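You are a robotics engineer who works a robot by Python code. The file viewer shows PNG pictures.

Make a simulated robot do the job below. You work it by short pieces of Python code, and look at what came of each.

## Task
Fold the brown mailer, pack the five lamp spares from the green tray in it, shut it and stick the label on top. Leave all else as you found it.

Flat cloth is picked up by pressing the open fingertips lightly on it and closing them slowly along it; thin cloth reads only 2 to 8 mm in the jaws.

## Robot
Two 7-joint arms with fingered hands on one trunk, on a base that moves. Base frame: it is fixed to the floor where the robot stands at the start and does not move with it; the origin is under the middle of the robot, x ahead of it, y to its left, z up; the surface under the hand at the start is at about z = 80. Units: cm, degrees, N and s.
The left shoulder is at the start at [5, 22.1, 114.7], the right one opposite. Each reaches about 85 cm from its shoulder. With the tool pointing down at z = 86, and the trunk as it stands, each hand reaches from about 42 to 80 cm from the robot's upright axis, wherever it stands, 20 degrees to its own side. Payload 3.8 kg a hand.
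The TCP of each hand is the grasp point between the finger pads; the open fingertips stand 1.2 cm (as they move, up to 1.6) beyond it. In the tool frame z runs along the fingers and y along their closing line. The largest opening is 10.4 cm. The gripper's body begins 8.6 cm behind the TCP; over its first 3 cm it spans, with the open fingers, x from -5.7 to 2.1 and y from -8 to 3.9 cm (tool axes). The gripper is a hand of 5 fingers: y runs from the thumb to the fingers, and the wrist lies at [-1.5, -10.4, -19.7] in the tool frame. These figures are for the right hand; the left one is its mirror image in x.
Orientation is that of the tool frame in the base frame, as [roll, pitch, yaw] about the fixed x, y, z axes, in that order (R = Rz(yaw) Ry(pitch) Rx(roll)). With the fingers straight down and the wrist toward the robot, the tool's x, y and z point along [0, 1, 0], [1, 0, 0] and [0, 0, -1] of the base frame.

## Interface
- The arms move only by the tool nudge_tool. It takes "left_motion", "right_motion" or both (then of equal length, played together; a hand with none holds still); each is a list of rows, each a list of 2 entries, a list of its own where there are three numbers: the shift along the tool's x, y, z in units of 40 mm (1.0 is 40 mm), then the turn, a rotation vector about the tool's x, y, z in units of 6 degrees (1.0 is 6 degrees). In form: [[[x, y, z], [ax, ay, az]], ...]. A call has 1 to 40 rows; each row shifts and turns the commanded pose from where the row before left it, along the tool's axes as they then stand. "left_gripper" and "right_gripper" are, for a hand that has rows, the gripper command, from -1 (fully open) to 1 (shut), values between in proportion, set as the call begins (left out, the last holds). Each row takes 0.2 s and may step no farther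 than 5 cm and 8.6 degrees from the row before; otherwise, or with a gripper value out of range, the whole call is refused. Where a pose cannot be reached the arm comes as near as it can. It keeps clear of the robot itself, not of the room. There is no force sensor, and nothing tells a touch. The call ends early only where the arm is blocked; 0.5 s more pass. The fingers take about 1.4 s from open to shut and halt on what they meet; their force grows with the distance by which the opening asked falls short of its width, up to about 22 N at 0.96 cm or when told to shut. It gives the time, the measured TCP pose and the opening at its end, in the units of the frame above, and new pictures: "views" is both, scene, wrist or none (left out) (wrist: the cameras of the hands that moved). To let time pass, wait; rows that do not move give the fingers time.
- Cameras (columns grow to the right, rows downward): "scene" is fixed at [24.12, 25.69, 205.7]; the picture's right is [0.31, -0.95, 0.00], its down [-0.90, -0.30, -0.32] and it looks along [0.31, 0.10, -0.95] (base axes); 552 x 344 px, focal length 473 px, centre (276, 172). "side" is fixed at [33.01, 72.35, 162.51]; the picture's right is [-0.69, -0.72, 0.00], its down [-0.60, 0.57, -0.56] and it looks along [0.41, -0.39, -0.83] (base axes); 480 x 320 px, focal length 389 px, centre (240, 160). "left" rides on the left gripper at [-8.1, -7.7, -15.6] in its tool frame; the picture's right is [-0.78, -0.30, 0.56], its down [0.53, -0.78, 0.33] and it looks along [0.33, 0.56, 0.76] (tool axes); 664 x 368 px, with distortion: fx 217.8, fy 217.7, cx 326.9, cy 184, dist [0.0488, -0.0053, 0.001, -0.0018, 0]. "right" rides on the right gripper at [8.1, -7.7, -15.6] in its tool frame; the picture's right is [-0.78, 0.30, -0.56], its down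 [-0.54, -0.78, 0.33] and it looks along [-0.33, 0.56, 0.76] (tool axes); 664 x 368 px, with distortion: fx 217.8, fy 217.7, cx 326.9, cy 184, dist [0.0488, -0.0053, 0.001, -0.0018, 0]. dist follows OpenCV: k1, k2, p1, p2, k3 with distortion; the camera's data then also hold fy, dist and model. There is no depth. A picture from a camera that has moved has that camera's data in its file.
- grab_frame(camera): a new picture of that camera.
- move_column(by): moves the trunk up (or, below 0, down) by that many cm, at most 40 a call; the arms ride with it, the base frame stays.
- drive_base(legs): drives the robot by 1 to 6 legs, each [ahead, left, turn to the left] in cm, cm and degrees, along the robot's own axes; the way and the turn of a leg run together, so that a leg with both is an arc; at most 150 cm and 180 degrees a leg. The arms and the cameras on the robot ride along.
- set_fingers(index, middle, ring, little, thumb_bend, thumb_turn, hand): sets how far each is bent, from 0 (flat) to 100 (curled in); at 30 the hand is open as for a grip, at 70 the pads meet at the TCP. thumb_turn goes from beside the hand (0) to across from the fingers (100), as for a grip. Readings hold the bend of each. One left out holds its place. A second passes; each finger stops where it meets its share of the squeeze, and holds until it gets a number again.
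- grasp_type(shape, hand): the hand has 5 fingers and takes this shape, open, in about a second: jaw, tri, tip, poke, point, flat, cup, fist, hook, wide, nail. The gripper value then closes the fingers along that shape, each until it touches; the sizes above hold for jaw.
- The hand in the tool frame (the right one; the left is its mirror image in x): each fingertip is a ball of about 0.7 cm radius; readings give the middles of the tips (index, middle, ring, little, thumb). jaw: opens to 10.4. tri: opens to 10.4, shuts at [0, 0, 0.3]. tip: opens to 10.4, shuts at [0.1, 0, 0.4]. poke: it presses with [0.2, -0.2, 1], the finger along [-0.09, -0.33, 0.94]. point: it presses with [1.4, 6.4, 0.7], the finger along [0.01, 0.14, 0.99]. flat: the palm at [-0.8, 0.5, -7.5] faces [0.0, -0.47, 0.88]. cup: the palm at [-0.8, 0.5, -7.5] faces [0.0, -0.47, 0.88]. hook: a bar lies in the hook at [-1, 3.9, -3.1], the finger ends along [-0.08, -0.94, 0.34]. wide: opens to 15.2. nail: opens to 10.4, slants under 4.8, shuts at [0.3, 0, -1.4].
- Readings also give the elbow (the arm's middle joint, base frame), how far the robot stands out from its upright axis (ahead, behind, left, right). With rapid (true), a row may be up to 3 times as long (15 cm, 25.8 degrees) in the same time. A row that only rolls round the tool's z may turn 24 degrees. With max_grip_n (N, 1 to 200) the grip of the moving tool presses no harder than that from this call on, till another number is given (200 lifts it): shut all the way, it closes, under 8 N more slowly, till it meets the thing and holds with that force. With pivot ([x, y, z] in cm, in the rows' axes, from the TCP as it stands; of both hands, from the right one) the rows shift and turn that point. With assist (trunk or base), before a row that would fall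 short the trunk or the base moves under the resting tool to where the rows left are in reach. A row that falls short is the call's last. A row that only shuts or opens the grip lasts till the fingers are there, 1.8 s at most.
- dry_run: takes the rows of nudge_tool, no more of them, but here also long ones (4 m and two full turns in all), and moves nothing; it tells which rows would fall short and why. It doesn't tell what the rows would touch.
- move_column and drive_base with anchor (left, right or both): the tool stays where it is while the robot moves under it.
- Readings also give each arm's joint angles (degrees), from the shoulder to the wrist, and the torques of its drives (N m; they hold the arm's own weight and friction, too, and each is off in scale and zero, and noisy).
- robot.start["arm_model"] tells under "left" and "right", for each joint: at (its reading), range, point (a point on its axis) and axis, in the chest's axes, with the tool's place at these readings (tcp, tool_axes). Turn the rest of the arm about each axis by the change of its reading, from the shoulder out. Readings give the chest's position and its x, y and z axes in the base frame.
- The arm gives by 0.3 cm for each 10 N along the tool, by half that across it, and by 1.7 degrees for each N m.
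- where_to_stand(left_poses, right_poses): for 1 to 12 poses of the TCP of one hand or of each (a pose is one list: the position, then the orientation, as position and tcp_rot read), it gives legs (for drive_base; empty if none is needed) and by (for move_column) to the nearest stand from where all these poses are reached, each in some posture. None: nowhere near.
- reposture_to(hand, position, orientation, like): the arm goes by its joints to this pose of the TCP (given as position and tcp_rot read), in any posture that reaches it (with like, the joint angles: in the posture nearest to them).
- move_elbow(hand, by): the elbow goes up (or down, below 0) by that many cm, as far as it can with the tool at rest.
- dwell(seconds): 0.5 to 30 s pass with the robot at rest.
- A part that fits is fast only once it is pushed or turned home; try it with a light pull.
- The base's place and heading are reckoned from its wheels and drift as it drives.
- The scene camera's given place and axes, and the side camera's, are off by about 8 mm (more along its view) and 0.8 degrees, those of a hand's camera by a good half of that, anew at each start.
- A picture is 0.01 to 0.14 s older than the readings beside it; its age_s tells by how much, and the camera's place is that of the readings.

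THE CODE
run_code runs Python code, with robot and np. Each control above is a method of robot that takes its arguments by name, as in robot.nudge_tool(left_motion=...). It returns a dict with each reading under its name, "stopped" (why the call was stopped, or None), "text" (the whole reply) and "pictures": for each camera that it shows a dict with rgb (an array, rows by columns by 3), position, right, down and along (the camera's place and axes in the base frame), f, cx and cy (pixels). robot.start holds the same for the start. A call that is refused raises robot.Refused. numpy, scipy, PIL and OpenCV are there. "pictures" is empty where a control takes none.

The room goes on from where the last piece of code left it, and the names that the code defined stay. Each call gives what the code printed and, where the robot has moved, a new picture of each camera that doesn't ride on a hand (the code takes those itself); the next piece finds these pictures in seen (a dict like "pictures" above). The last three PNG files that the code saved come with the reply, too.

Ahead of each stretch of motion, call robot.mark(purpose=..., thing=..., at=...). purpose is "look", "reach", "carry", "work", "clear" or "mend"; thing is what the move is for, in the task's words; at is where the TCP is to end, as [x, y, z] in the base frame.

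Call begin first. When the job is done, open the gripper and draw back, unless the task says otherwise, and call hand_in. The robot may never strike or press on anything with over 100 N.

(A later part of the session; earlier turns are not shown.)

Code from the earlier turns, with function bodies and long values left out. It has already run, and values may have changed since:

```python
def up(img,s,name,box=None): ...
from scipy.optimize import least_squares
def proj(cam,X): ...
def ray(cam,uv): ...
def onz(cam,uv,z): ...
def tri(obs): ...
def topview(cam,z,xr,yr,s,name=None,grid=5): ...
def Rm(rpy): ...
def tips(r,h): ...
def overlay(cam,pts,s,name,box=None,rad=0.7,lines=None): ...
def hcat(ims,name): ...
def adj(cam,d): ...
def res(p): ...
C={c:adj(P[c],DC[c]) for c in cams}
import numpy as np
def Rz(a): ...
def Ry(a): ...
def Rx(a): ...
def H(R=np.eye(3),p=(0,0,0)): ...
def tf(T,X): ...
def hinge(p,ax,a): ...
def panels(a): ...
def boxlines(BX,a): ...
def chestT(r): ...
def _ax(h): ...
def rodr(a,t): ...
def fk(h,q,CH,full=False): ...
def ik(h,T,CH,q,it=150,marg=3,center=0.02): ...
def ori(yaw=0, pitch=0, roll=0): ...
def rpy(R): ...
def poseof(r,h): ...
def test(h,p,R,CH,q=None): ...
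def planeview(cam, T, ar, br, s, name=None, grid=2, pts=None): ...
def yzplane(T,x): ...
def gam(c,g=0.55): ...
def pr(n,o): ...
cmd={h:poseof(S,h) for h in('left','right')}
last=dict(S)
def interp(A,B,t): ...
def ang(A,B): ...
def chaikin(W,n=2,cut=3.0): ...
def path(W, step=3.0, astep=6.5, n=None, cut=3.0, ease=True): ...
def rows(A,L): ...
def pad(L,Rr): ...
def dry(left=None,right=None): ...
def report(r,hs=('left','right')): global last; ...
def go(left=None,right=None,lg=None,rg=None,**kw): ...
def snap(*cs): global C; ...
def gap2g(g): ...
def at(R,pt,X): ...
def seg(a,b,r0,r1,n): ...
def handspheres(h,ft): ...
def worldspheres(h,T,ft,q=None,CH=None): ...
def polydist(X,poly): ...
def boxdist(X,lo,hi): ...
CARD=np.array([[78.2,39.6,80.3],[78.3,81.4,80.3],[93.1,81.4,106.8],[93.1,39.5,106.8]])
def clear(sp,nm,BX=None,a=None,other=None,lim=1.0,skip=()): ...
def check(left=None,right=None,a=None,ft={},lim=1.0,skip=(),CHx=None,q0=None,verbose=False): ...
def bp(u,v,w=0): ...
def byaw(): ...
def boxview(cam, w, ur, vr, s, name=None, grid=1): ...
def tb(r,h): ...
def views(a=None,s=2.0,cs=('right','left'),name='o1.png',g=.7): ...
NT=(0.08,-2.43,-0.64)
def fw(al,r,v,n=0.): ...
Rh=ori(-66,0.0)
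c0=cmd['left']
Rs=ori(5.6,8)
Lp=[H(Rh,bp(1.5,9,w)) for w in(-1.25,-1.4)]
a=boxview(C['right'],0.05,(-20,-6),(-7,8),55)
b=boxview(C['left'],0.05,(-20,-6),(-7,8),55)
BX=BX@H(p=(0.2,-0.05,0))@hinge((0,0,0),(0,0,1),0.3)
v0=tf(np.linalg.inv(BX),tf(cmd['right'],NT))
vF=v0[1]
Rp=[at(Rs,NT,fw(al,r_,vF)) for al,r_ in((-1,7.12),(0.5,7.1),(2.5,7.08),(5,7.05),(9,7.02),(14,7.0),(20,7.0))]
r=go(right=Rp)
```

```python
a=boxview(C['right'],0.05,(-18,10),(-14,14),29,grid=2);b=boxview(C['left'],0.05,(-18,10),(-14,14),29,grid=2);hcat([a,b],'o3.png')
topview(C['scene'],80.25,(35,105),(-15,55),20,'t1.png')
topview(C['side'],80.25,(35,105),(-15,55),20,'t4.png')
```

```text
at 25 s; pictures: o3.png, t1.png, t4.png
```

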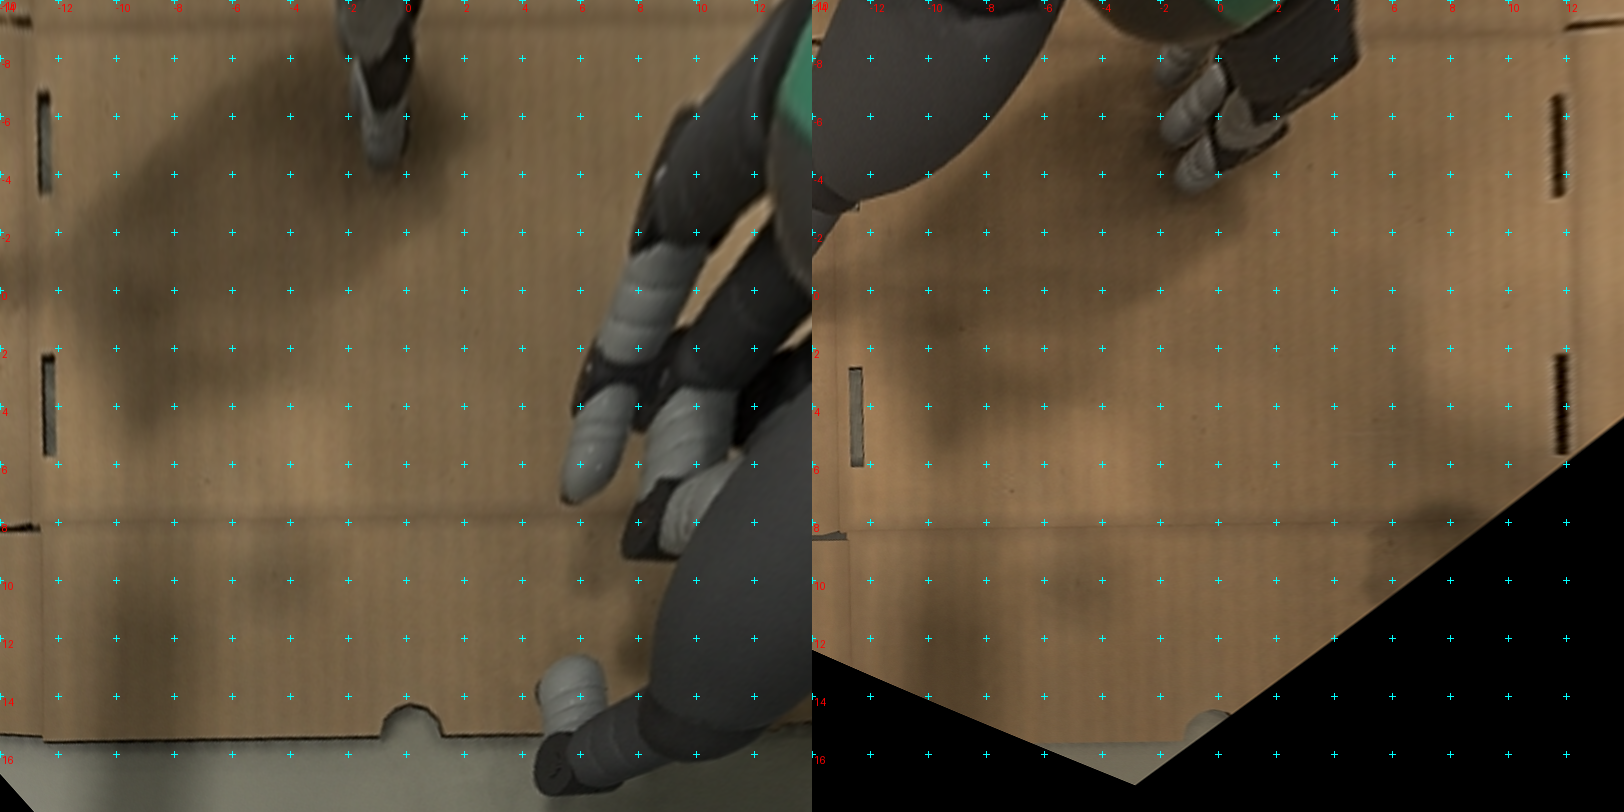

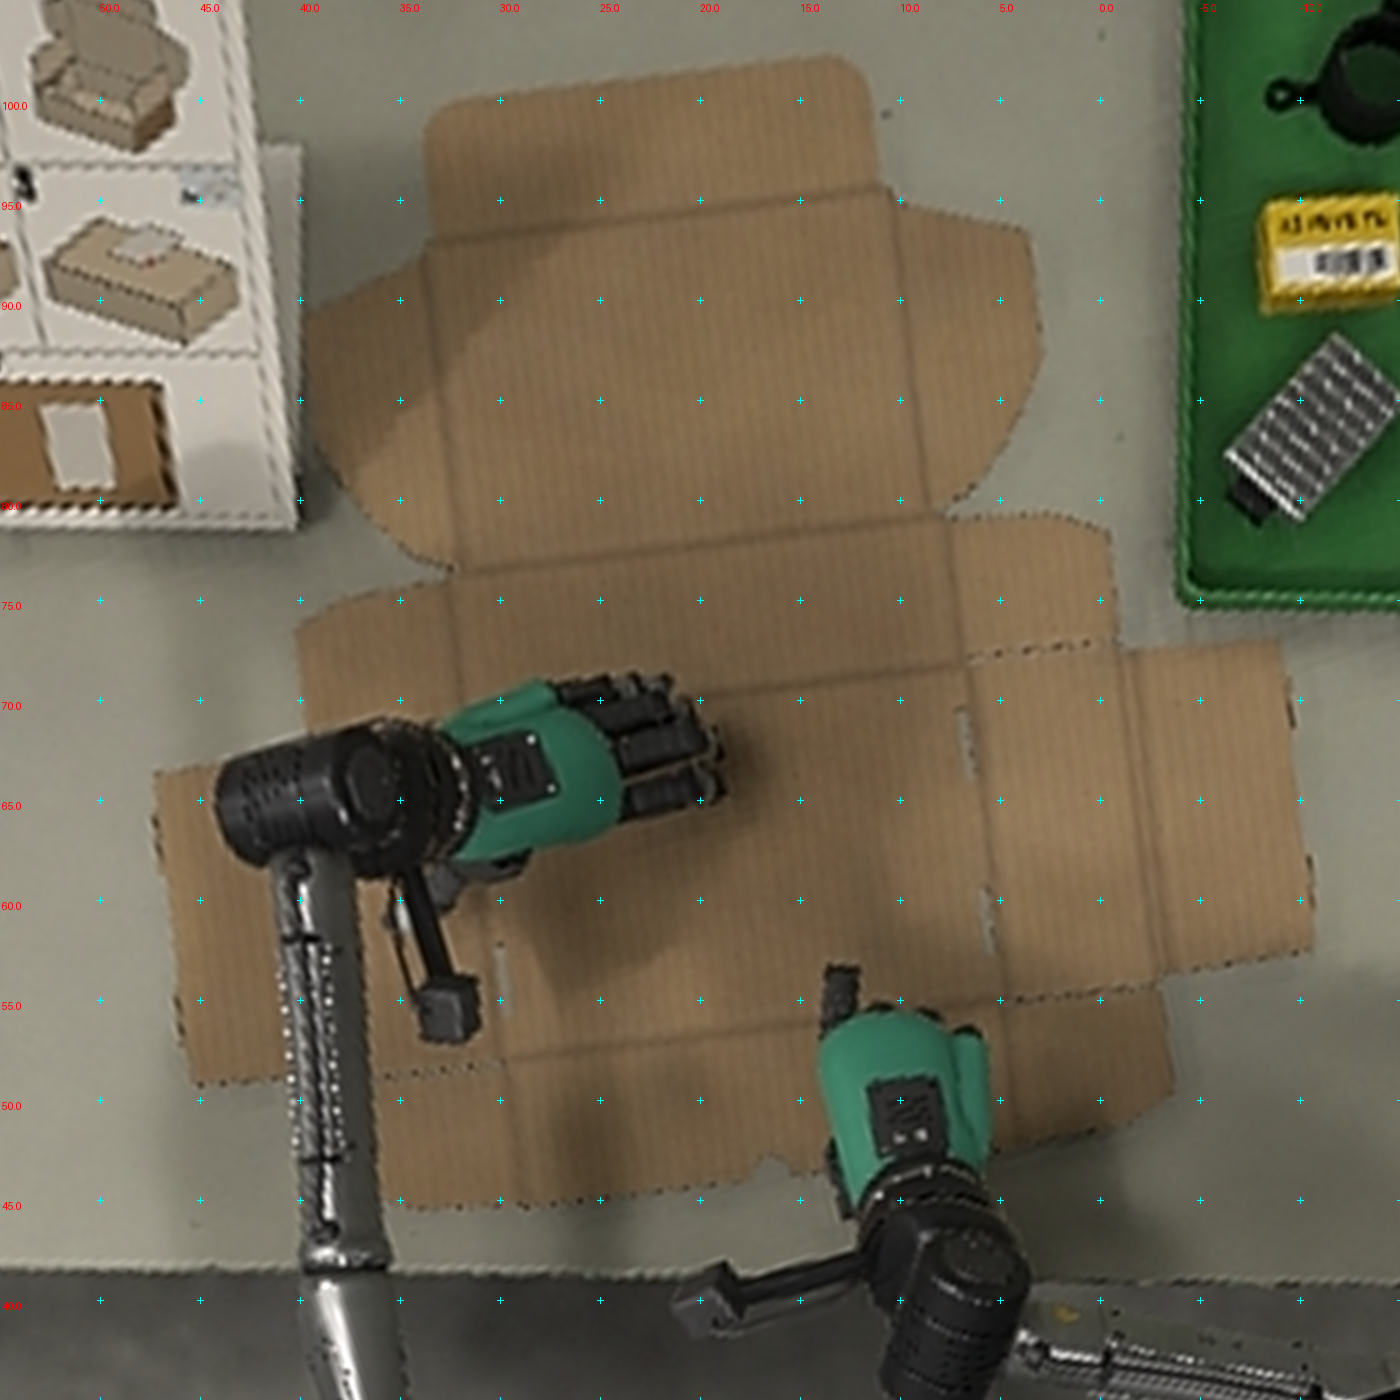

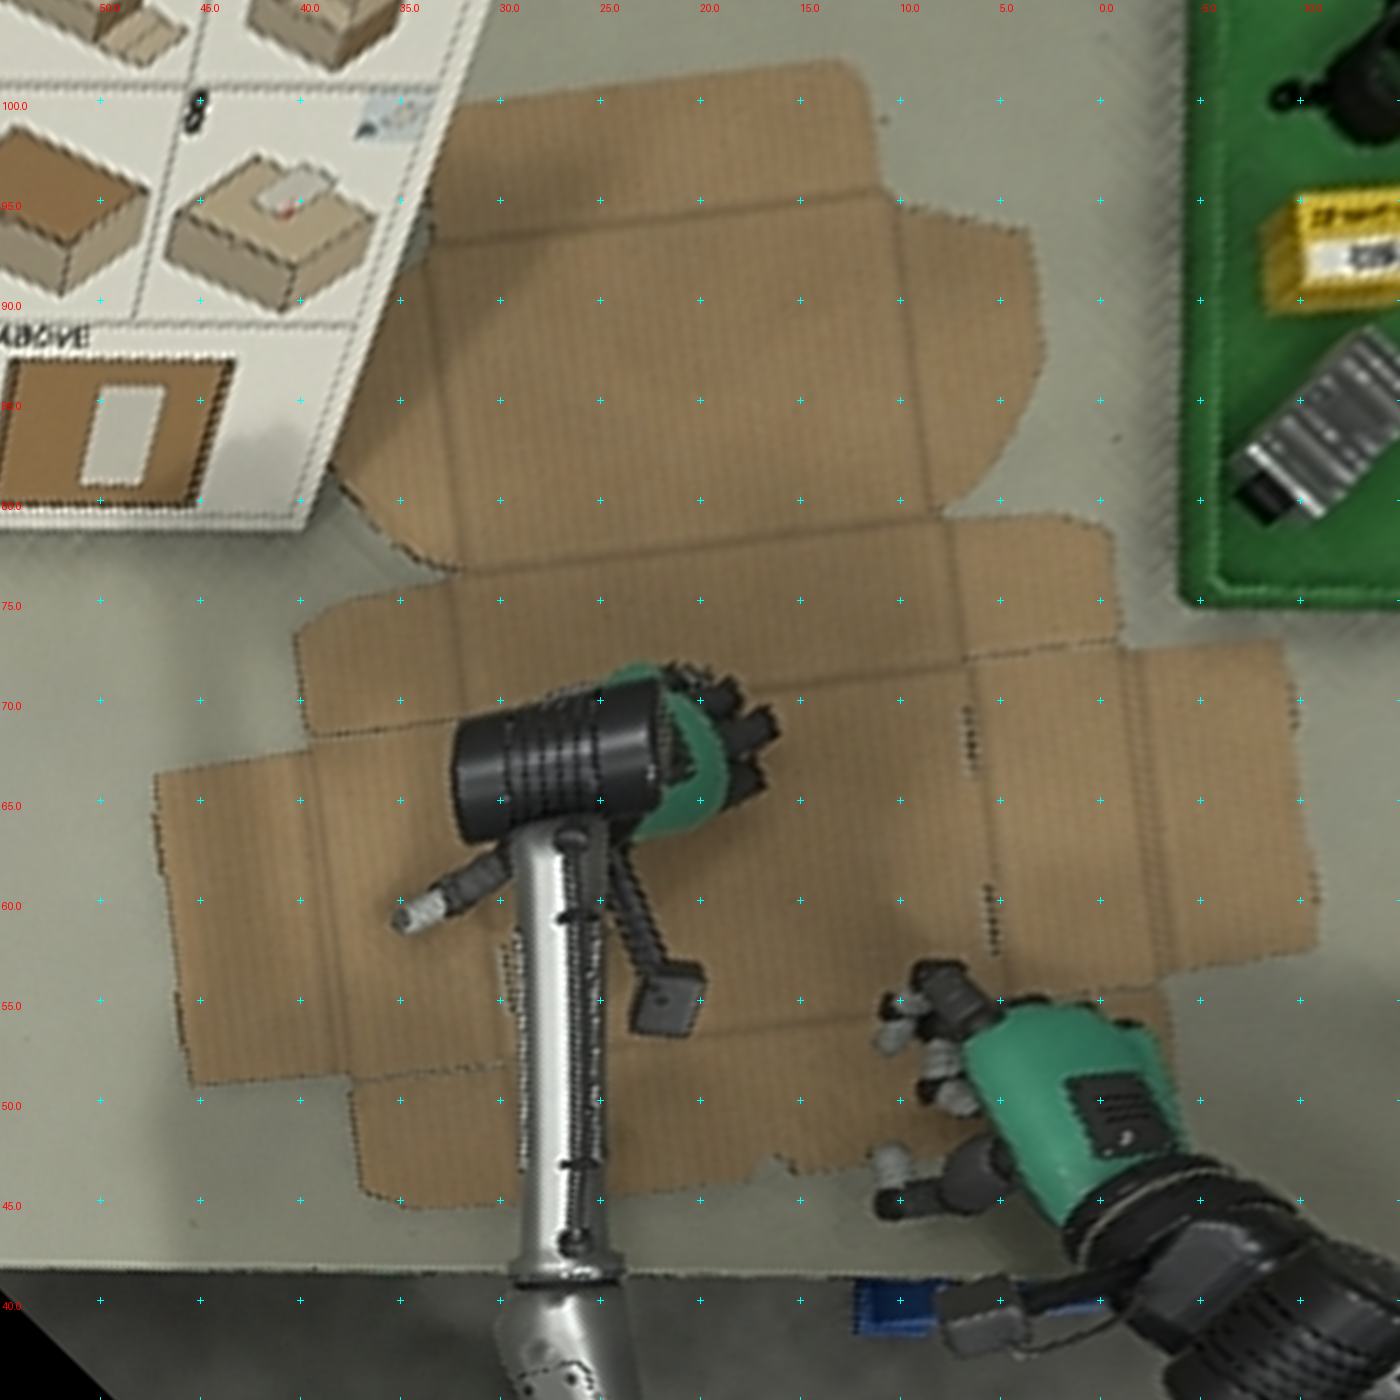

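```python
BX=H(Rz(6.55),(62.1,18.3,80.2))
CARD=CARD+np.array([0.2,0.5,0])
ML=(1.08,8.05,-1.25);IR=(0.07,5.78,0.32)
RL=ori(3,-4);RR=ori(8,-4)
c0=cmd['left']
Lp=path([c0,H(p=(0,0.3,3.0))@c0,at(RL,ML,bp(9.0,24.3,3.5)),at(RL,ML,bp(9.0,24.3,1.1))],n=17,cut=2)
Rp=path([cmd['right'],at(RR,IR,bp(2,-17,7)),at(RR,IR,bp(8.9,-21.8,4.5)),at(RR,IR,bp(8.9,-21.8,1.3))],n=17,cut=2)
ftR=[IR,[-0.96,-0.42,-4.18],[-2.58,-0.9,-4.92],[-3.75,-0.91,-5.53],[-0.02,-5.93,0.16]]
check(Lp,Rp,a={},ft={'right':ftR});print(dry(Lp,Rp))
robot.mark(purpose='reach',thing='far edges of the mailer side flaps',at=list(Rp[-1][:3,3]))
r=go(Lp,Rp,rg=-1);print(tb(r,'left'),tb(r,'right')[[0,4]])
snap();views({})
```

```text
rows 17 ik err {'left': np.float64(0.0), 'right': np.float64(0.0)} end q {'left': [37, 39, -9, 76, 39, -70, 1], 'right': [74, 11, -66, 55, 41, -63, 36]}
  l base/middle_tip 0.24@0; l Ol/thumb_tip 0.30@0; l table/middle_tip 0.32@0; l base/index_tip 0.32@0; l table/thumb_tip 0.38@0; l table/index_tip 0.40@0; l base/ring_tip 0.54@0; r table/index_tip 0.60@16; l table/ring_tip 0.62@0; r table/thumb_tip 0.74@0; r Ir/index_tip 0.74@16; l Il/index_tip 0.87@16; r Sr/index_tip 0.88@16; r tray/index_tip 0.97@16
every row is in reach
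left fingertips at the last pose, as now bent (base frame): [[68.5, 41.9, 81.6], [68.6, 43.6, 81.5], [68.5, 45.3, 81.8], [67.8, 47.0, 83.7], [52.0, 41.7, 82.7]]
right fingertips at the last pose, as now bent (base frame): [[70.5, -2.6, 83.4], [67.8, -4.0, 86.9], [67.8, -5.7, 87.8], [67.8, -6.8, 88.5], [65.1, -3.3, 83.9]]
>> None ["left joints allow a turn about the tool's z of: [60.0, -110.0]", "right joints allow a turn about the tool's z of: [50.0, -50.0]"]
left [60.24, 42.08, 80.68] [-176.0, -0.1, 93.0] off [0.02 0.12 0.07] 0.1 gap 15.18 q [36, 36, -5, 77, 36, -72, -1]
right [67.66, -3.13, 81.99] [-176.1, 0.0, 98.0] off [-0.09  0.08 -0.23] 0.1 gap 9.77 q [72, 10, -63, 56, 38, -64, 35]
[[ 9.09 22.65  1.39]
 [ 9.29 24.37  1.15]
 [ 9.43 26.13  1.61]
 [ 8.97 27.84  3.56]
 [-7.22 24.36  2.54]] [[  8.67 -21.78   1.1 ]
 [ -2.79 -22.04   2.09]]
at 29 s; pictures: scene, side, o1.png
```

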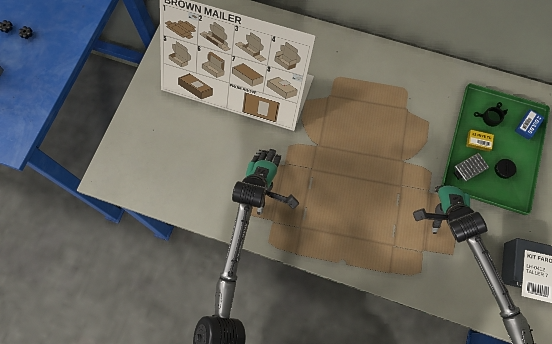

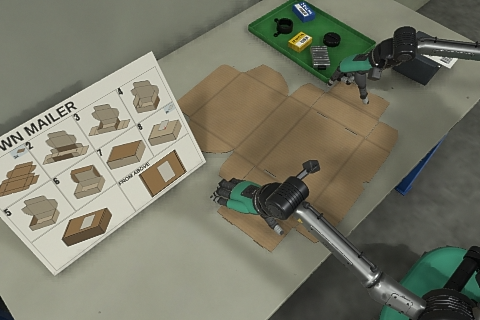

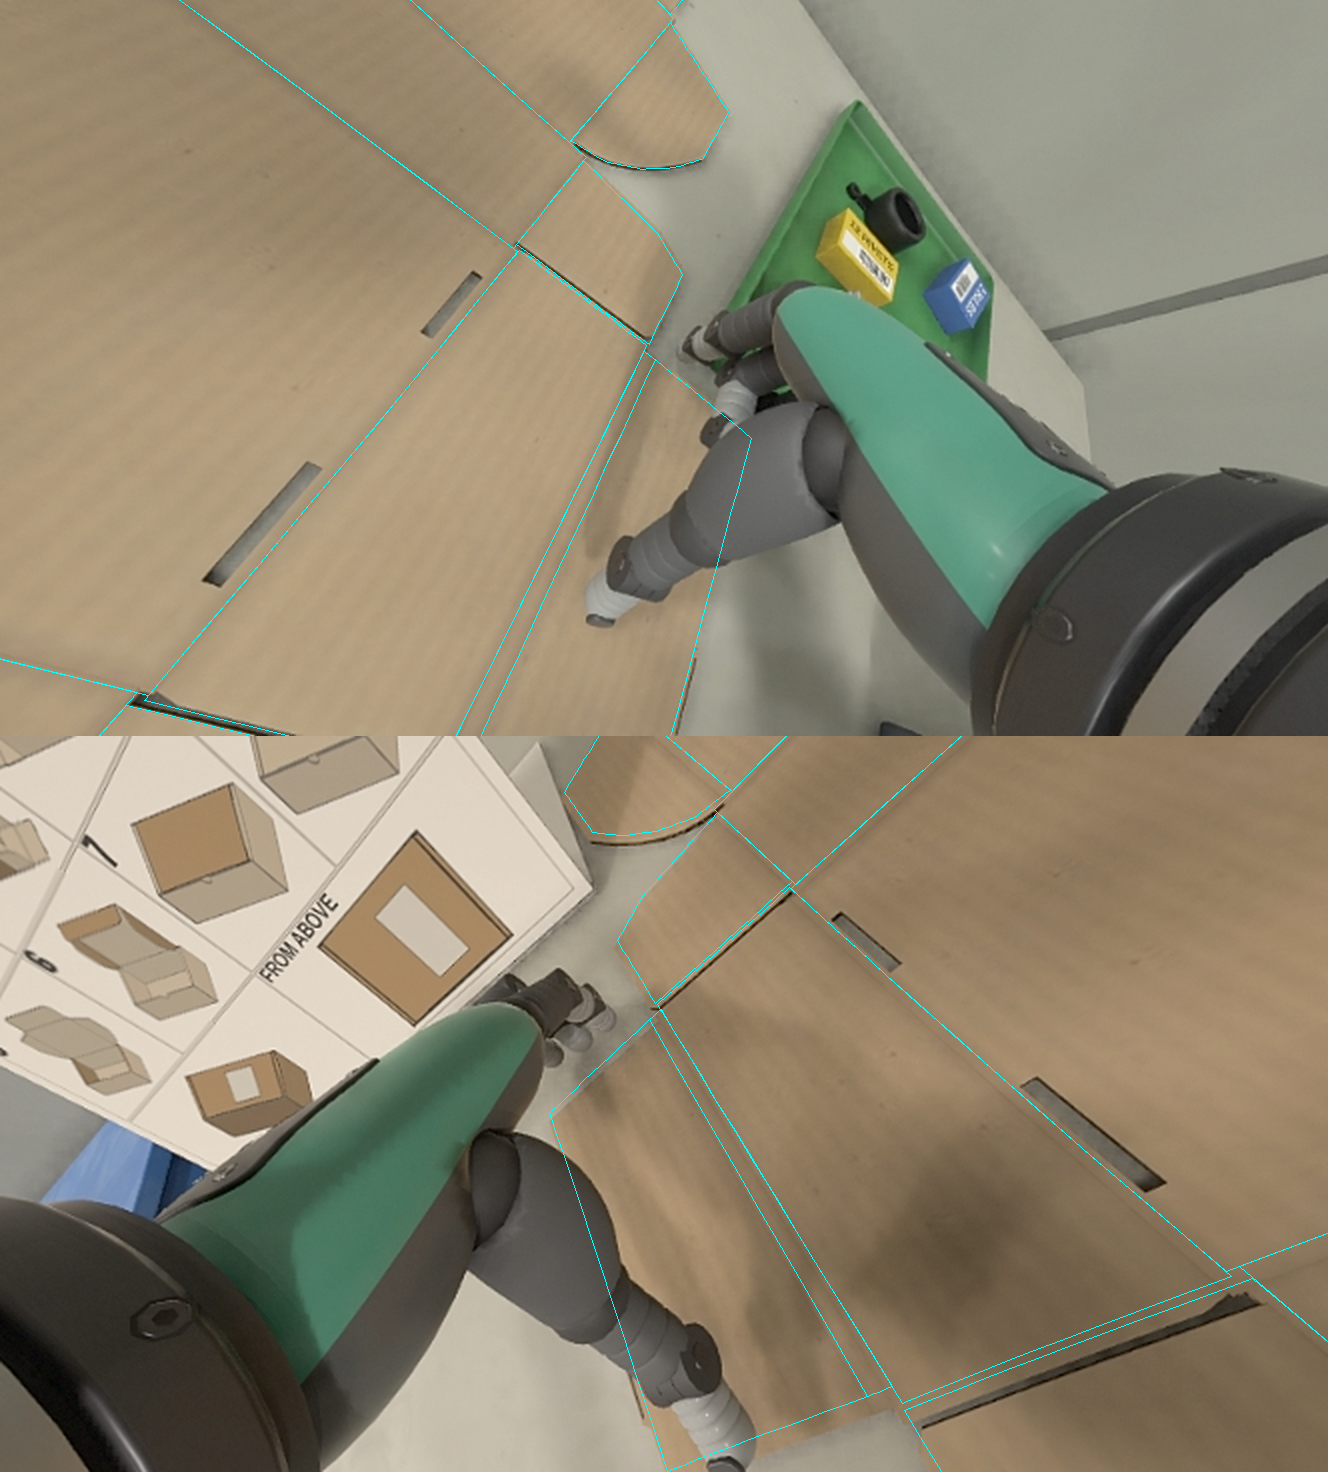

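```python
B3=H(Rz(-0.4),(45.7,18.0,80.2))
mL=last['left_fingertips'][1];iR=last['right_fingertips'][0]
L0=H(p=(0,0,-0.65))@cmd['left'];R0_=H(p=(0,0,-0.6))@cmd['right']
zl=tf(L0,mL)[2];zr=tf(R0_,iR)[2];print(zl,zr)
pl=tf(B3,(8.3,24.3,0));pl[2]=zl;pr_=tf(B3,(8.45,-21.9,0));pr_[2]=zr+0.1
Lt=at(ori(-3,-4),mL,pl);Rt=at(ori(3,-4),iR,pr_)
Lp=[interp(cmd['left'],L0,.7),L0]+path([L0,Lt],n=14);Rp=[interp(cmd['right'],R0_,.7),R0_]+path([R0_,Rt],n=14)
check(Lp,Rp,skip=('table',));print(dry(Lp,Rp))
robot.mark(purpose='carry',thing='brown mailer (front over the table edge)',at=list(Rt[:3,3]))
r=go(Lp,Rp);BX=B3.copy();print(tb(r,'left'),tb(r,'right')[[0,4]])
snap();views({})
```

```text
80.63186331682651 80.92043911156422
rows 16 ik err {'left': np.float64(0.0), 'right': np.float64(0.0)} end q {'left': [-2, 45, 15, 109, 47, -71, 0], 'right': [57, 33, -68, 112, 28, -85, 65]}
  r tray/index_tip 0.98@0
every row is in reach
left fingertips at the last pose, as now bent (base frame): [[54.0, 40.7, 80.9], [54.2, 42.4, 80.7], [54.3, 44.1, 81.1], [53.8, 45.9, 83.1], [37.6, 42.2, 82.1]]
right fingertips at the last pose, as now bent (base frame): [[54.0, -3.9, 81.0], [48.3, -5.1, 86.4], [48.2, -6.7, 87.4], [48.1, -7.8, 88.0], [42.5, -4.5, 82.0]]
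>> None ["left joints allow a turn about the tool's z of: [170.0, -220.0]", "right joints allow a turn about the tool's z of: [110.0, -210.0]"]
left [45.69, 41.67, 80.13] [-176.2, 0.1, 87.0] off [-0.06  0.04  0.17] 0.2 gap 15.18 q [-1, 42, 17, 109, 46, -73, -2]
right [48.32, -4.31, 81.76] [-176.3, -0.1, 92.9] off [-0.09 -0.06  0.04] 0.3 gap 9.83 q [57, 33, -68, 112, 28, -85, 65]
[[ 8.07 22.63  0.87]
 [ 8.24 24.34  0.62]
 [ 8.35 26.11  1.08]
 [ 7.99 27.74  3.09]
 [-8.28 24.06  1.96]] [[  8.36 -21.97   0.89]
 [ -3.09 -22.6    1.84]]
at 33 s; pictures: scene, side, o1.png
```

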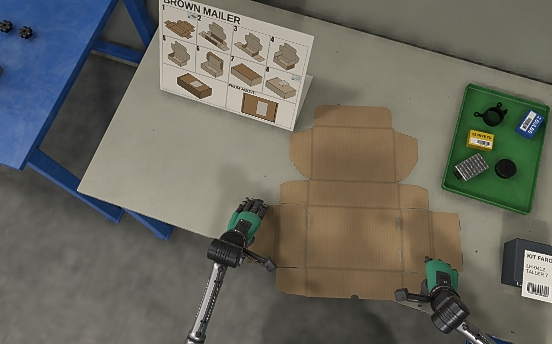

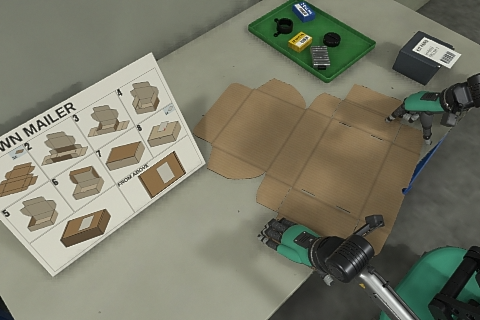

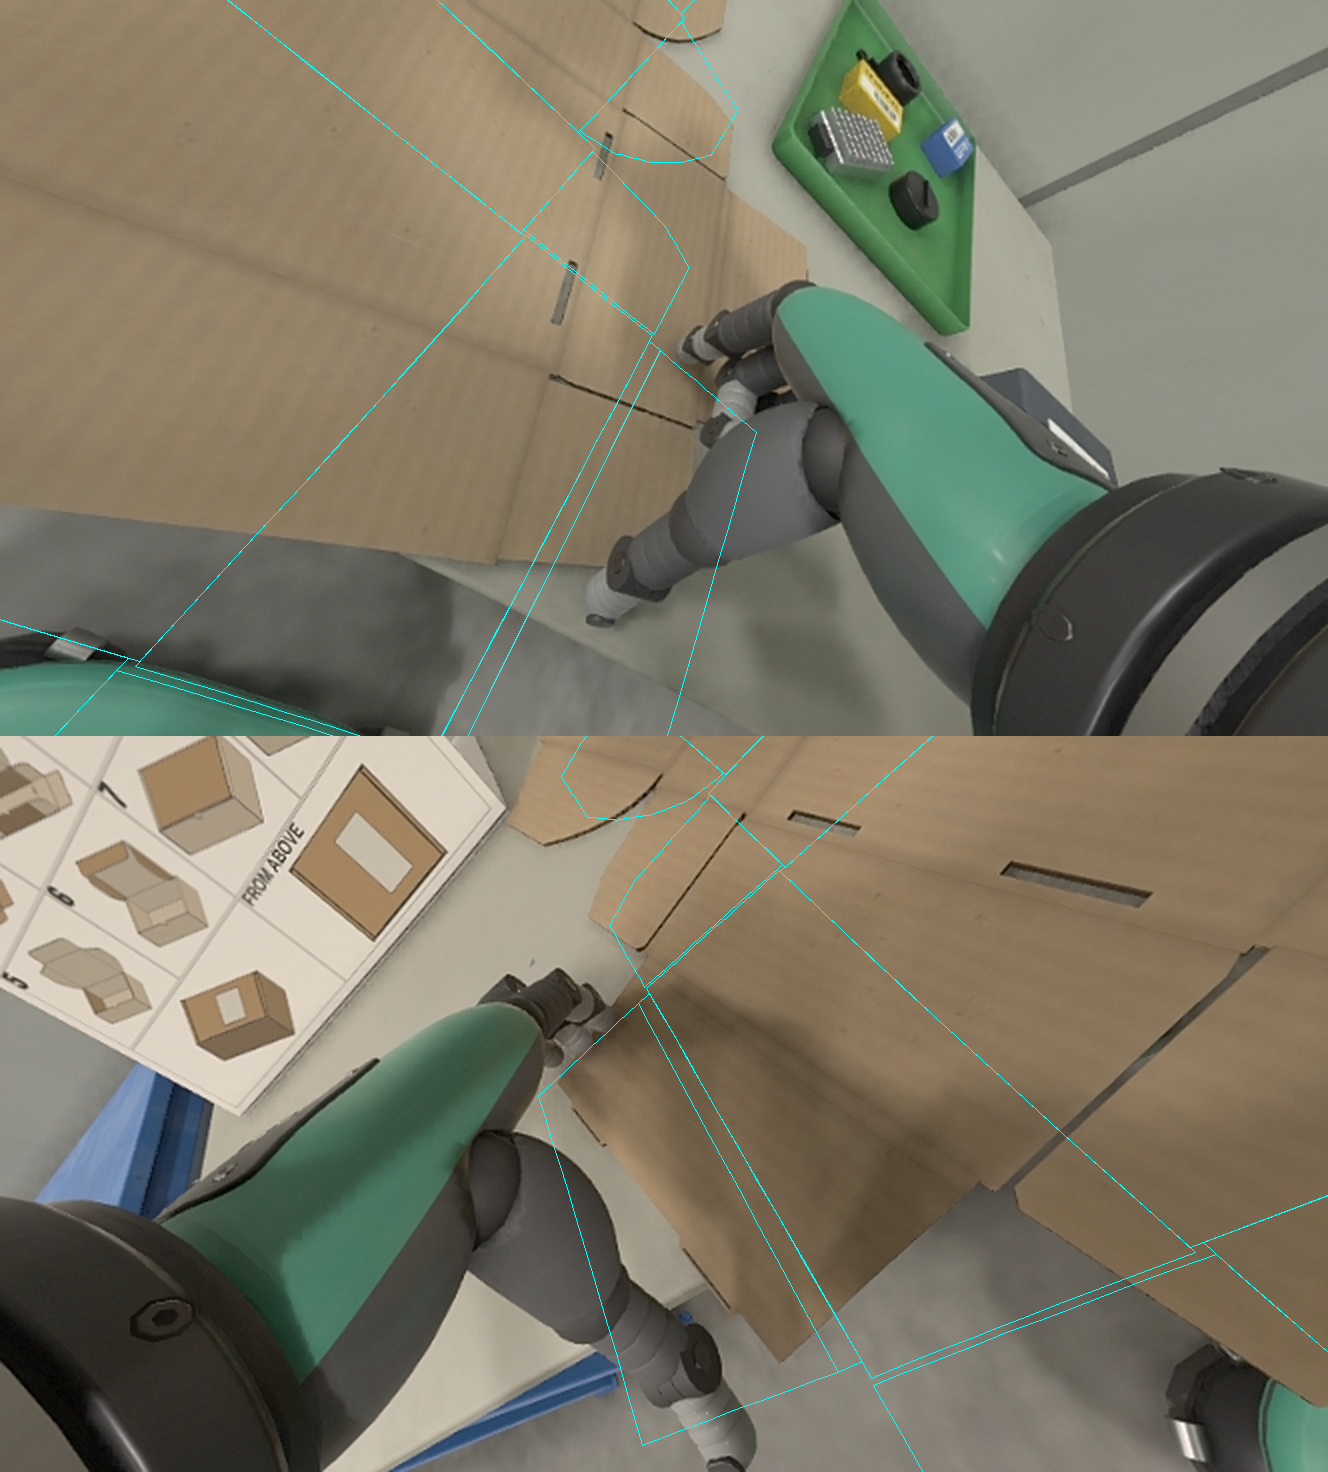

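```python
def fitbox(O,a=None,free=(),B0=None,verbose=True):
    # O: (camera, pixel, panel, flat u, flat v)
    a=dict(a or {});B0=BX if B0 is None else B0
    def mk(p): return H(Rz(p[2]),(p[0],p[1],80.2)),{**a,**dict(zip(free,p[3:]))}
    def f(p):
        B,aa=mk(p);pn=panels(aa);r=[]
        for c,uv,k,u,v in O:
            X=tf(B@pn[k][0],(u,v,0.05));cam=C[c];sc_=((X-cam['position'])@cam['along'])/cam['f']
            r+=list((proj(cam,X)[0]-uv)*sc_)
        return np.array(r)
    s=least_squares(f,[B0[0,3],B0[1,3],np.degrees(np.arctan2(B0[1,0],B0[0,0]))]+[a.get(k,0) for k in free])
    if verbose:print('fit',np.round(s.x,2),free,'res cm',np.round(s.fun,2))
    return mk(s.x)
h2=lambda u,v:(u/2,v/2)
O=[('right',h2(609,133),'base',6.22,-12.2),('right',h2(599,180),'base',2.7,-12.2),('right',h2(573,262),'base',-2.7,-12.2),('right',h2(557,323),'base',-6.22,-12.2),
('left',h2(790,79),'base',6.22,12.2),('left',h2(859,94),'base',2.7,12.2),('left',h2(1005,132),'base',-2.7,12.2),('left',h2(1148,164),'base',-6.22,12.2)]
BX,_=fitbox(O)
print(tb(last,'left'),bp(8.1,-22),bp(7.9,-26))
def fixedviews(a,name='o2.png',g=.8,lines=True):
    x=overlay(gam(C['scene'],g),[],3.2,None,(215,60,495,344),lines=boxlines(BX,a) if lines else None);y=overlay(gam(C['side'],g),[],3.2,None,(180,20,470,304),lines=boxlines(BX,a) if lines else None);hcat([x,y],name)
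fixedviews({})
pr('card bottom R',[(C['scene'],(293.5,130.5)),(C['side'],(206,164.5)),(C['left'],(505/2,(808-736)/2))])
```

```text
fit [53.84 15.41 15.96] () res cm [-0.1  -0.02 -0.24 -0.07 -0.07 -0.06 -0.15  0.05  0.02 -0.14 -0.01 -0.06
  0.03 -0.18  0.04 -0.17]
[[ 6.99 24.17  0.87]
 [ 7.64 25.76  0.62]
 [ 8.25 27.43  1.08]
 [ 8.36 29.09  3.09]
 [-8.29 30.15  1.96]] [67.67970263 -3.51337449 80.2       ] [68.58714023 -7.41421504 80.2       ]
card bottom R [78.2 40.5 80.6] [[-0.8, 0.9], [-0.8, -1.2], [0.9, -0.4]]
at 33 s; pictures: o2.png
```

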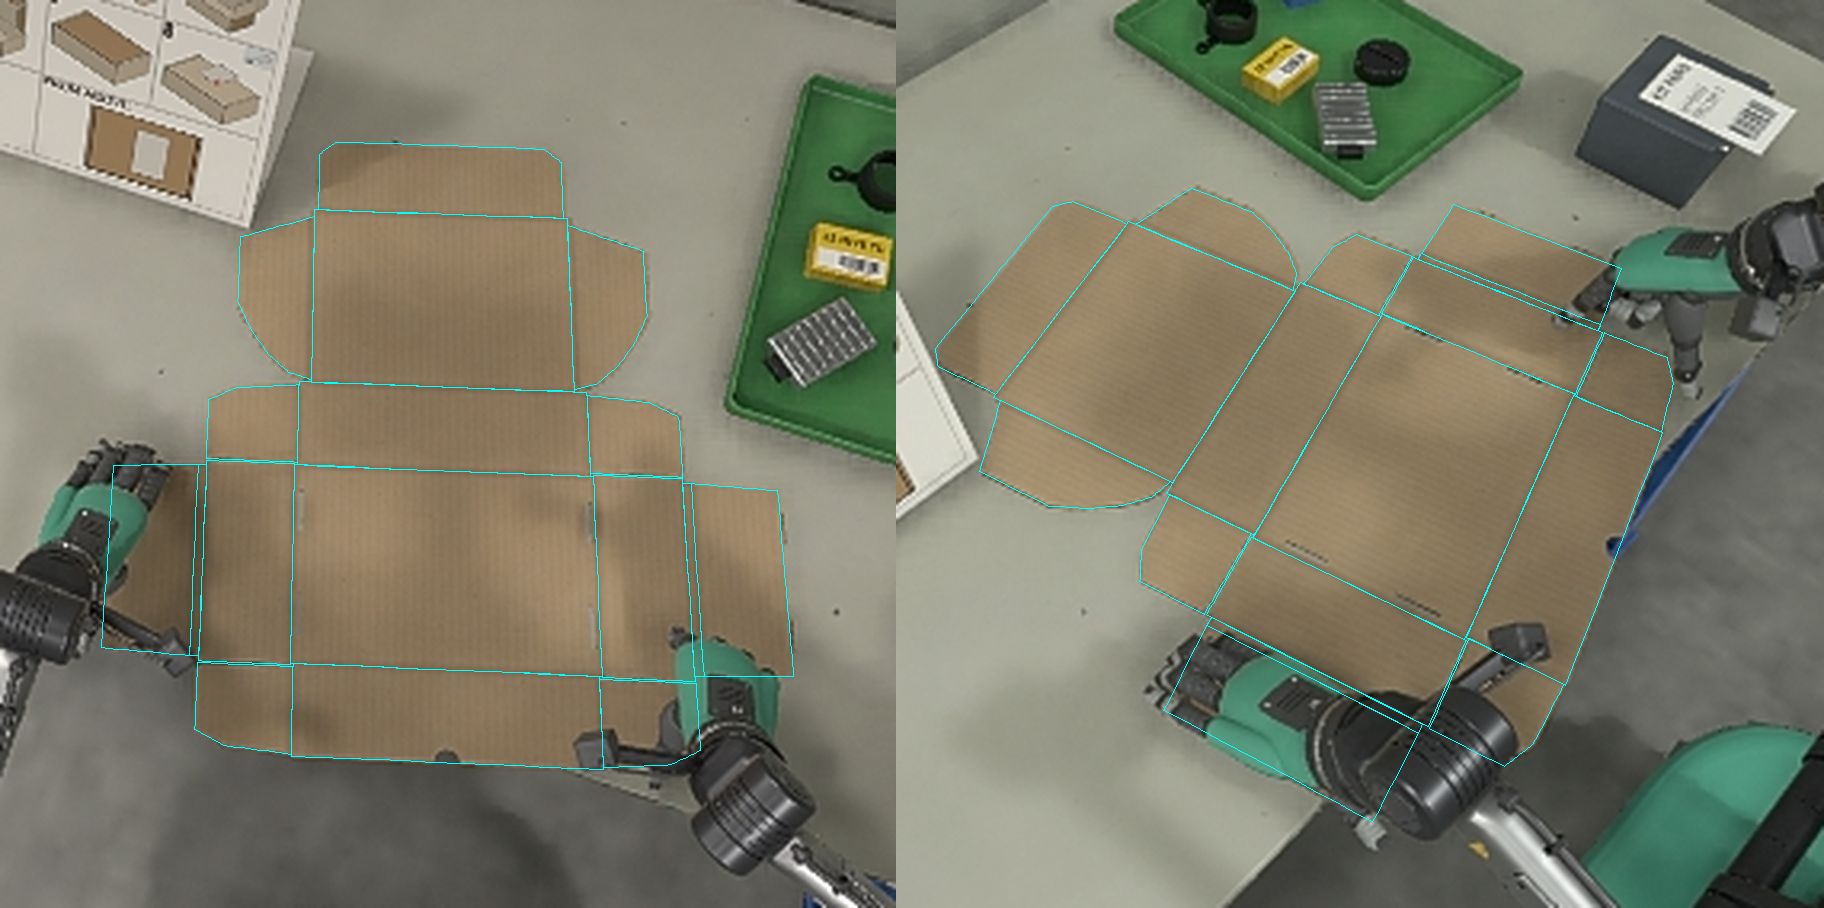

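```python
overlay(gam(C['left'],.6),[],10,'o1.png',(240,90,390,200))
overlay(gam(C['left'],.7),tips(last,'left'),2.4,'o2.png',lines=boxlines(BX,{}))
overlay(gam(C['side'],.7),[],12,'o3.png',(245,195,355,290))
```

```text
at 33 s; pictures: o1.png, o2.png, o3.png
```

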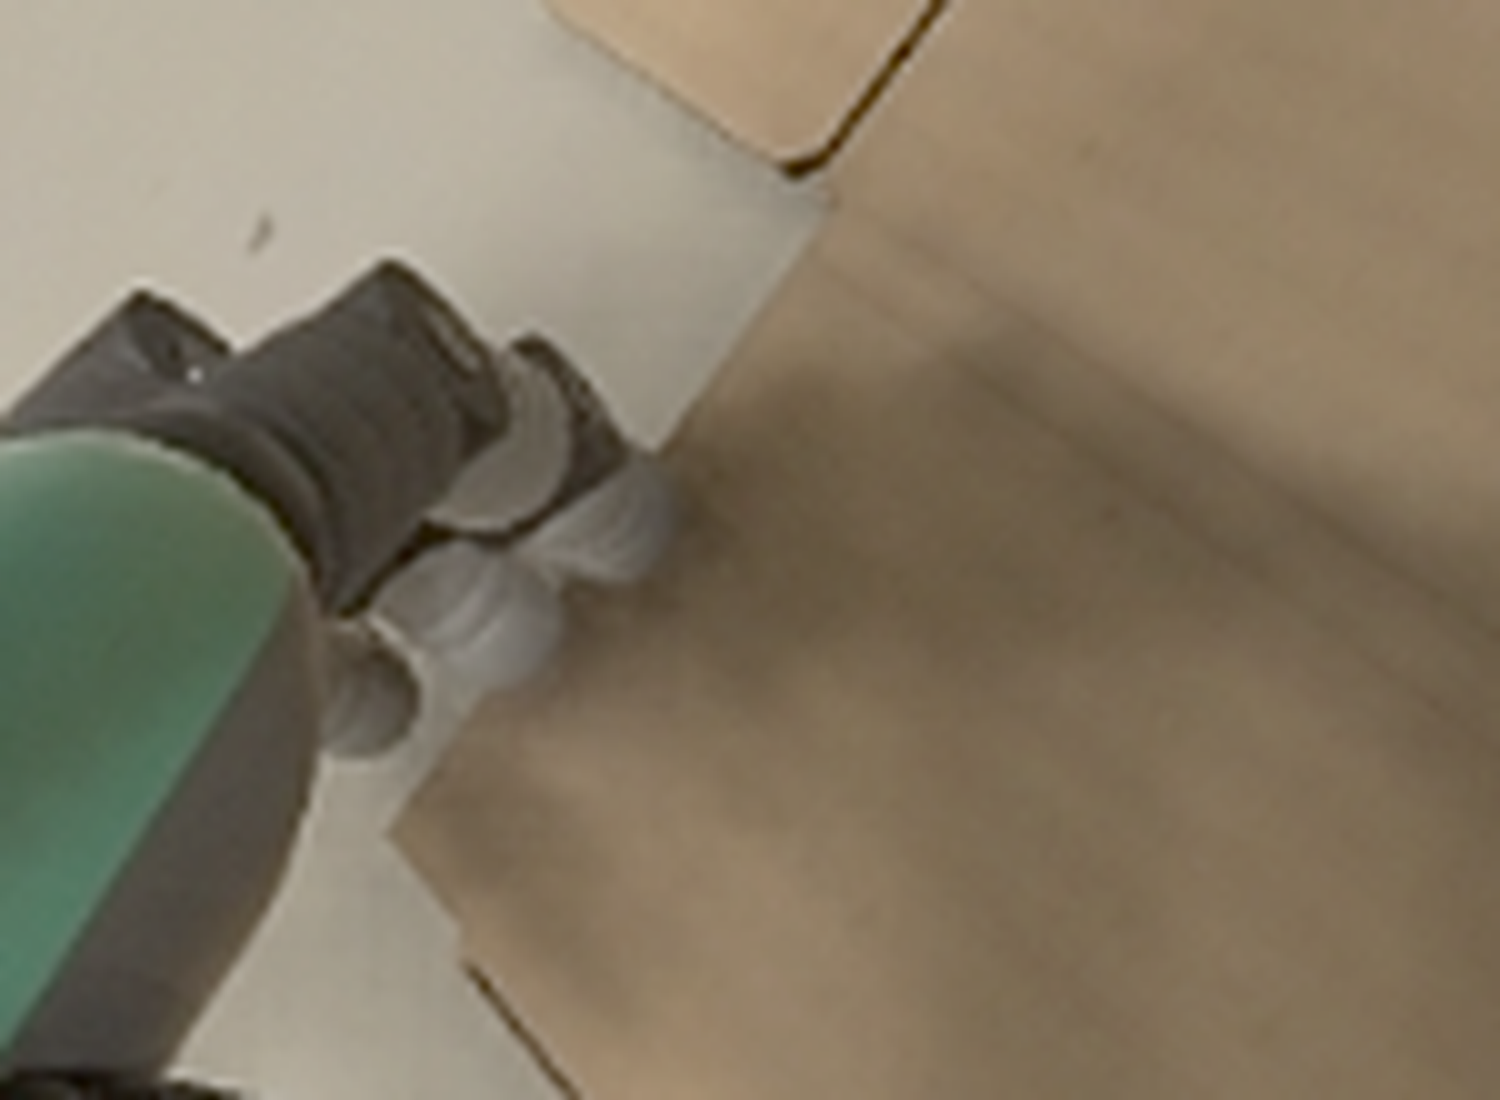

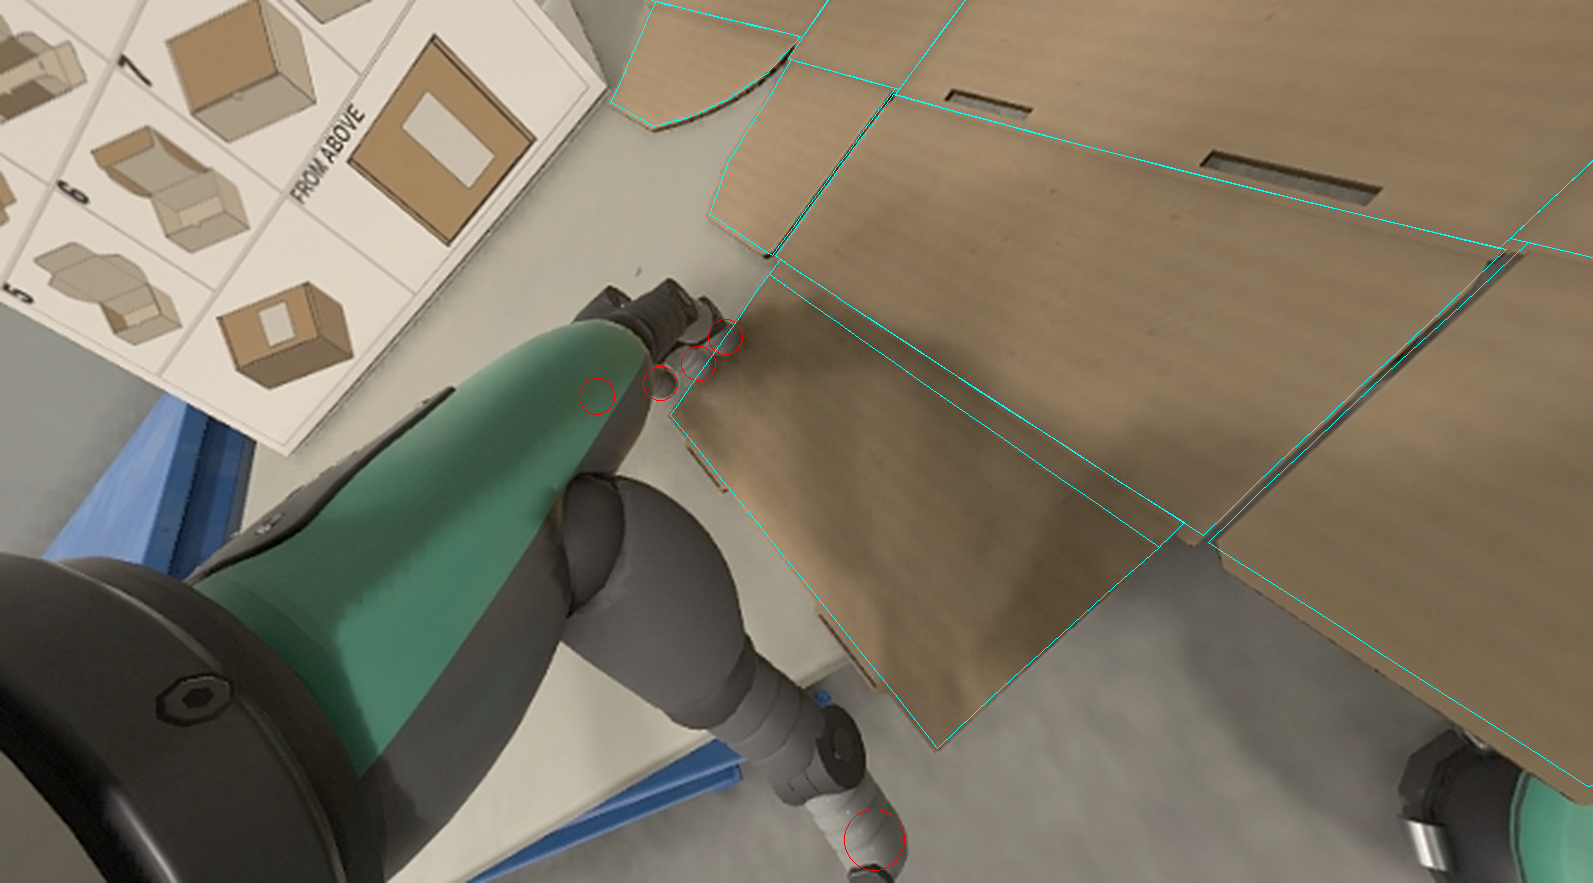

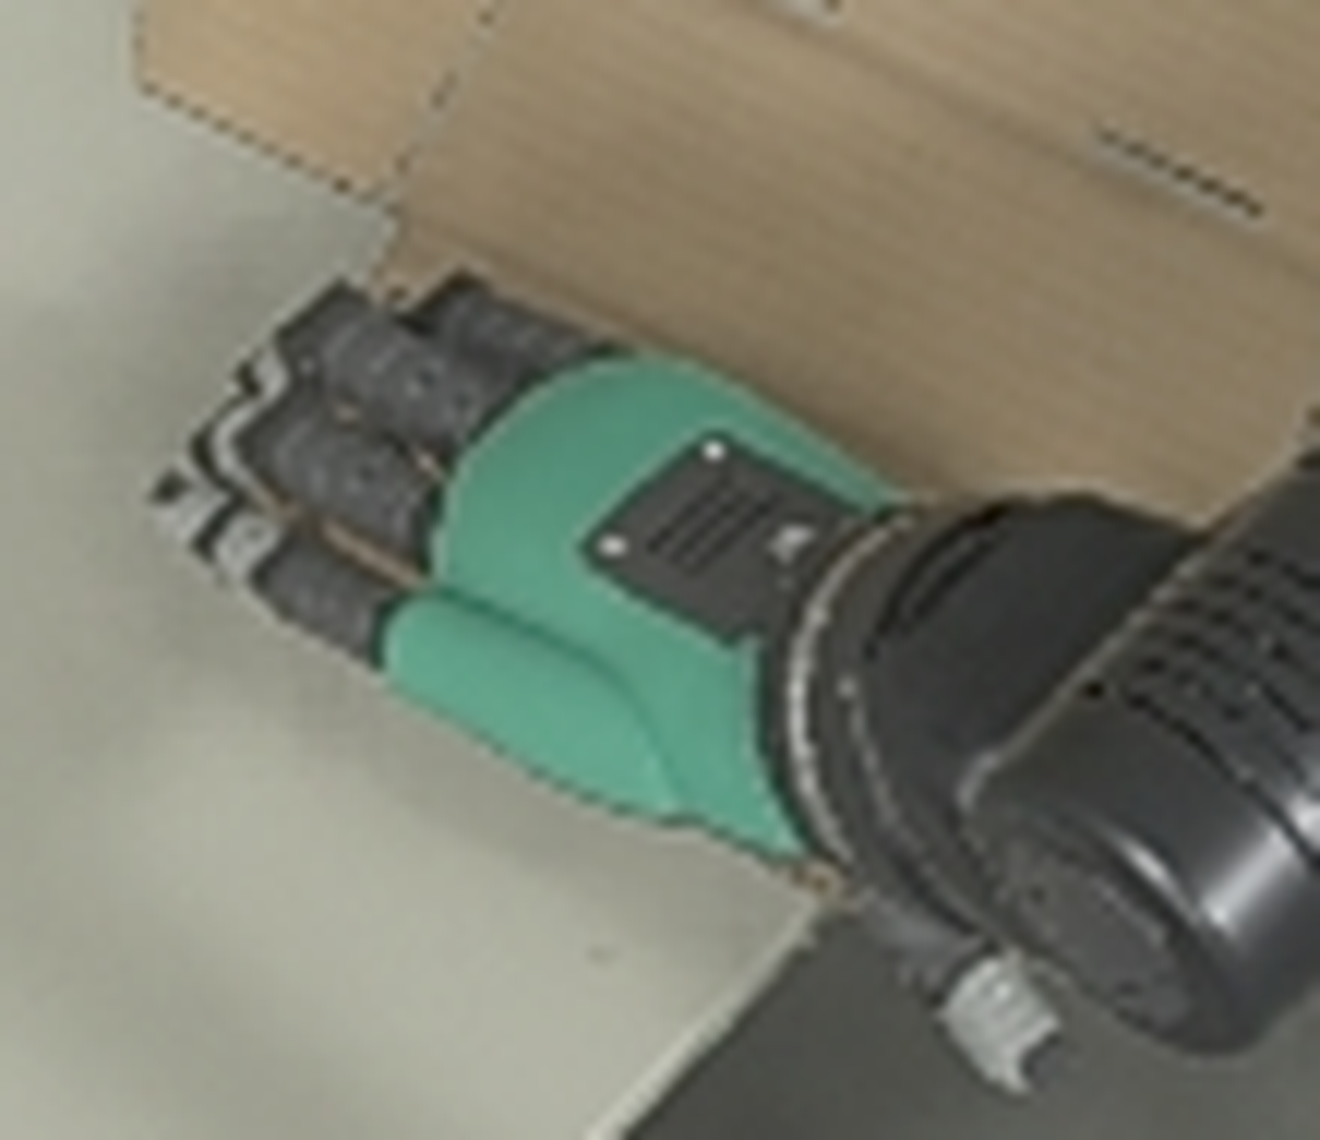

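```python
CARD=np.array([[78.2,40.5,80.3],[78.0,82.3,80.3],[92.8,82.4,106.8],[93.1,40.4,106.8]])
NI=(0.09,2.56,-0.44);RR=ori(14,-9)
ftN=[[0.09,2.74,-1.35],[-0.91,-0.47,-4.72],[-2.57,-0.72,-5.63],[-3.57,-0.87,-6.24],[0.08,-2.83,-1.48]]
c0=cmd['right']
Rp=path([c0,H(p=(1,0,1.5))@c0,at(RR,NI,bp(6.5,-23.5,2.2)),at(RR,NI,bp(8.7,-23.5,1.8)),at(RR,NI,bp(8.7,-23.5,0.4))],n=10,cut=1)+[at(RR,NI,bp(8.7,-23.5,w)) for w in(-0.05,-0.4)]
check(None,Rp,a={},ft={'right':ftN});print(dry(None,Rp))
robot.mark(purpose='mend',thing='far edge of the right side flap',at=list(Rp[-1][:3,3]))
r=go(None,Rp,rg=gap2g(4.0));print(tb(r,'right')[[0,4]],r['right_fingertips'])
snap();overlay(gam(C['right'],.7),[],6,'o1.png',(250,100,480,280),lines=boxlines(BX,{}))
```

```text
rows 12 ik err {'left': np.float64(0.0), 'right': np.float64(0.0)} end q {'left': [-2, 44, 16, 109, 47, -71, 0], 'right': [72, 13, -66, 55, 48, -63, 26]}
  l Il/middle_tip -0.35@0; l table/middle_tip -0.27@0; r table/index_tip -0.23@11; l Il/index_tip -0.10@11; l table/index_tip -0.02@11; l table/ring_tip 0.19@0; r table/index 0.19@11; l Il/ring_tip 0.22@11; r Ir/index_tip 0.31@11; r Ir/thumb_tip 0.69@11; l Il/middle 0.71@11; r table/thumb_tip 0.77@11; l table/middle 0.79@11; l Il/index 0.84@11; l table/index 0.92@11
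every row is in reach
right fingertips at the last pose, as now bent (base frame): [[71.5, -4.1, 78.6], [66.7, -6.2, 84.5], [66.9, -7.8, 85.4], [67.1, -8.9, 86.0], [60.5, -6.8, 80.6]]
>> None ["right joints allow a turn about the tool's z of: [50.0, -40.0]"]
left [45.68, 41.68, 80.11] [-176.2, 0.0, 87.1] off [-0.07  0.05  0.15] 0.2 gap 15.18 q [-1, 42, 16, 109, 46, -73, -2]
right [66.09, -5.47, 79.8] [-171.1, 0.0, 104.2] off [-0.08  0.04  0.03] 0.2 gap 4.01 q [71, 13, -63, 55, 46, -64, 25]
[[  8.85 -23.45   0.55]
 [  3.48 -23.21   1.47]] [[0.08, 2.63, -1.37], [-0.91, -0.47, -4.72], [-2.57, -0.72, -5.63], [-3.69, -0.85, -6.18], [0.16, -2.82, -1.45]]
at 35 s; pictures: scene, side, o1.png
```

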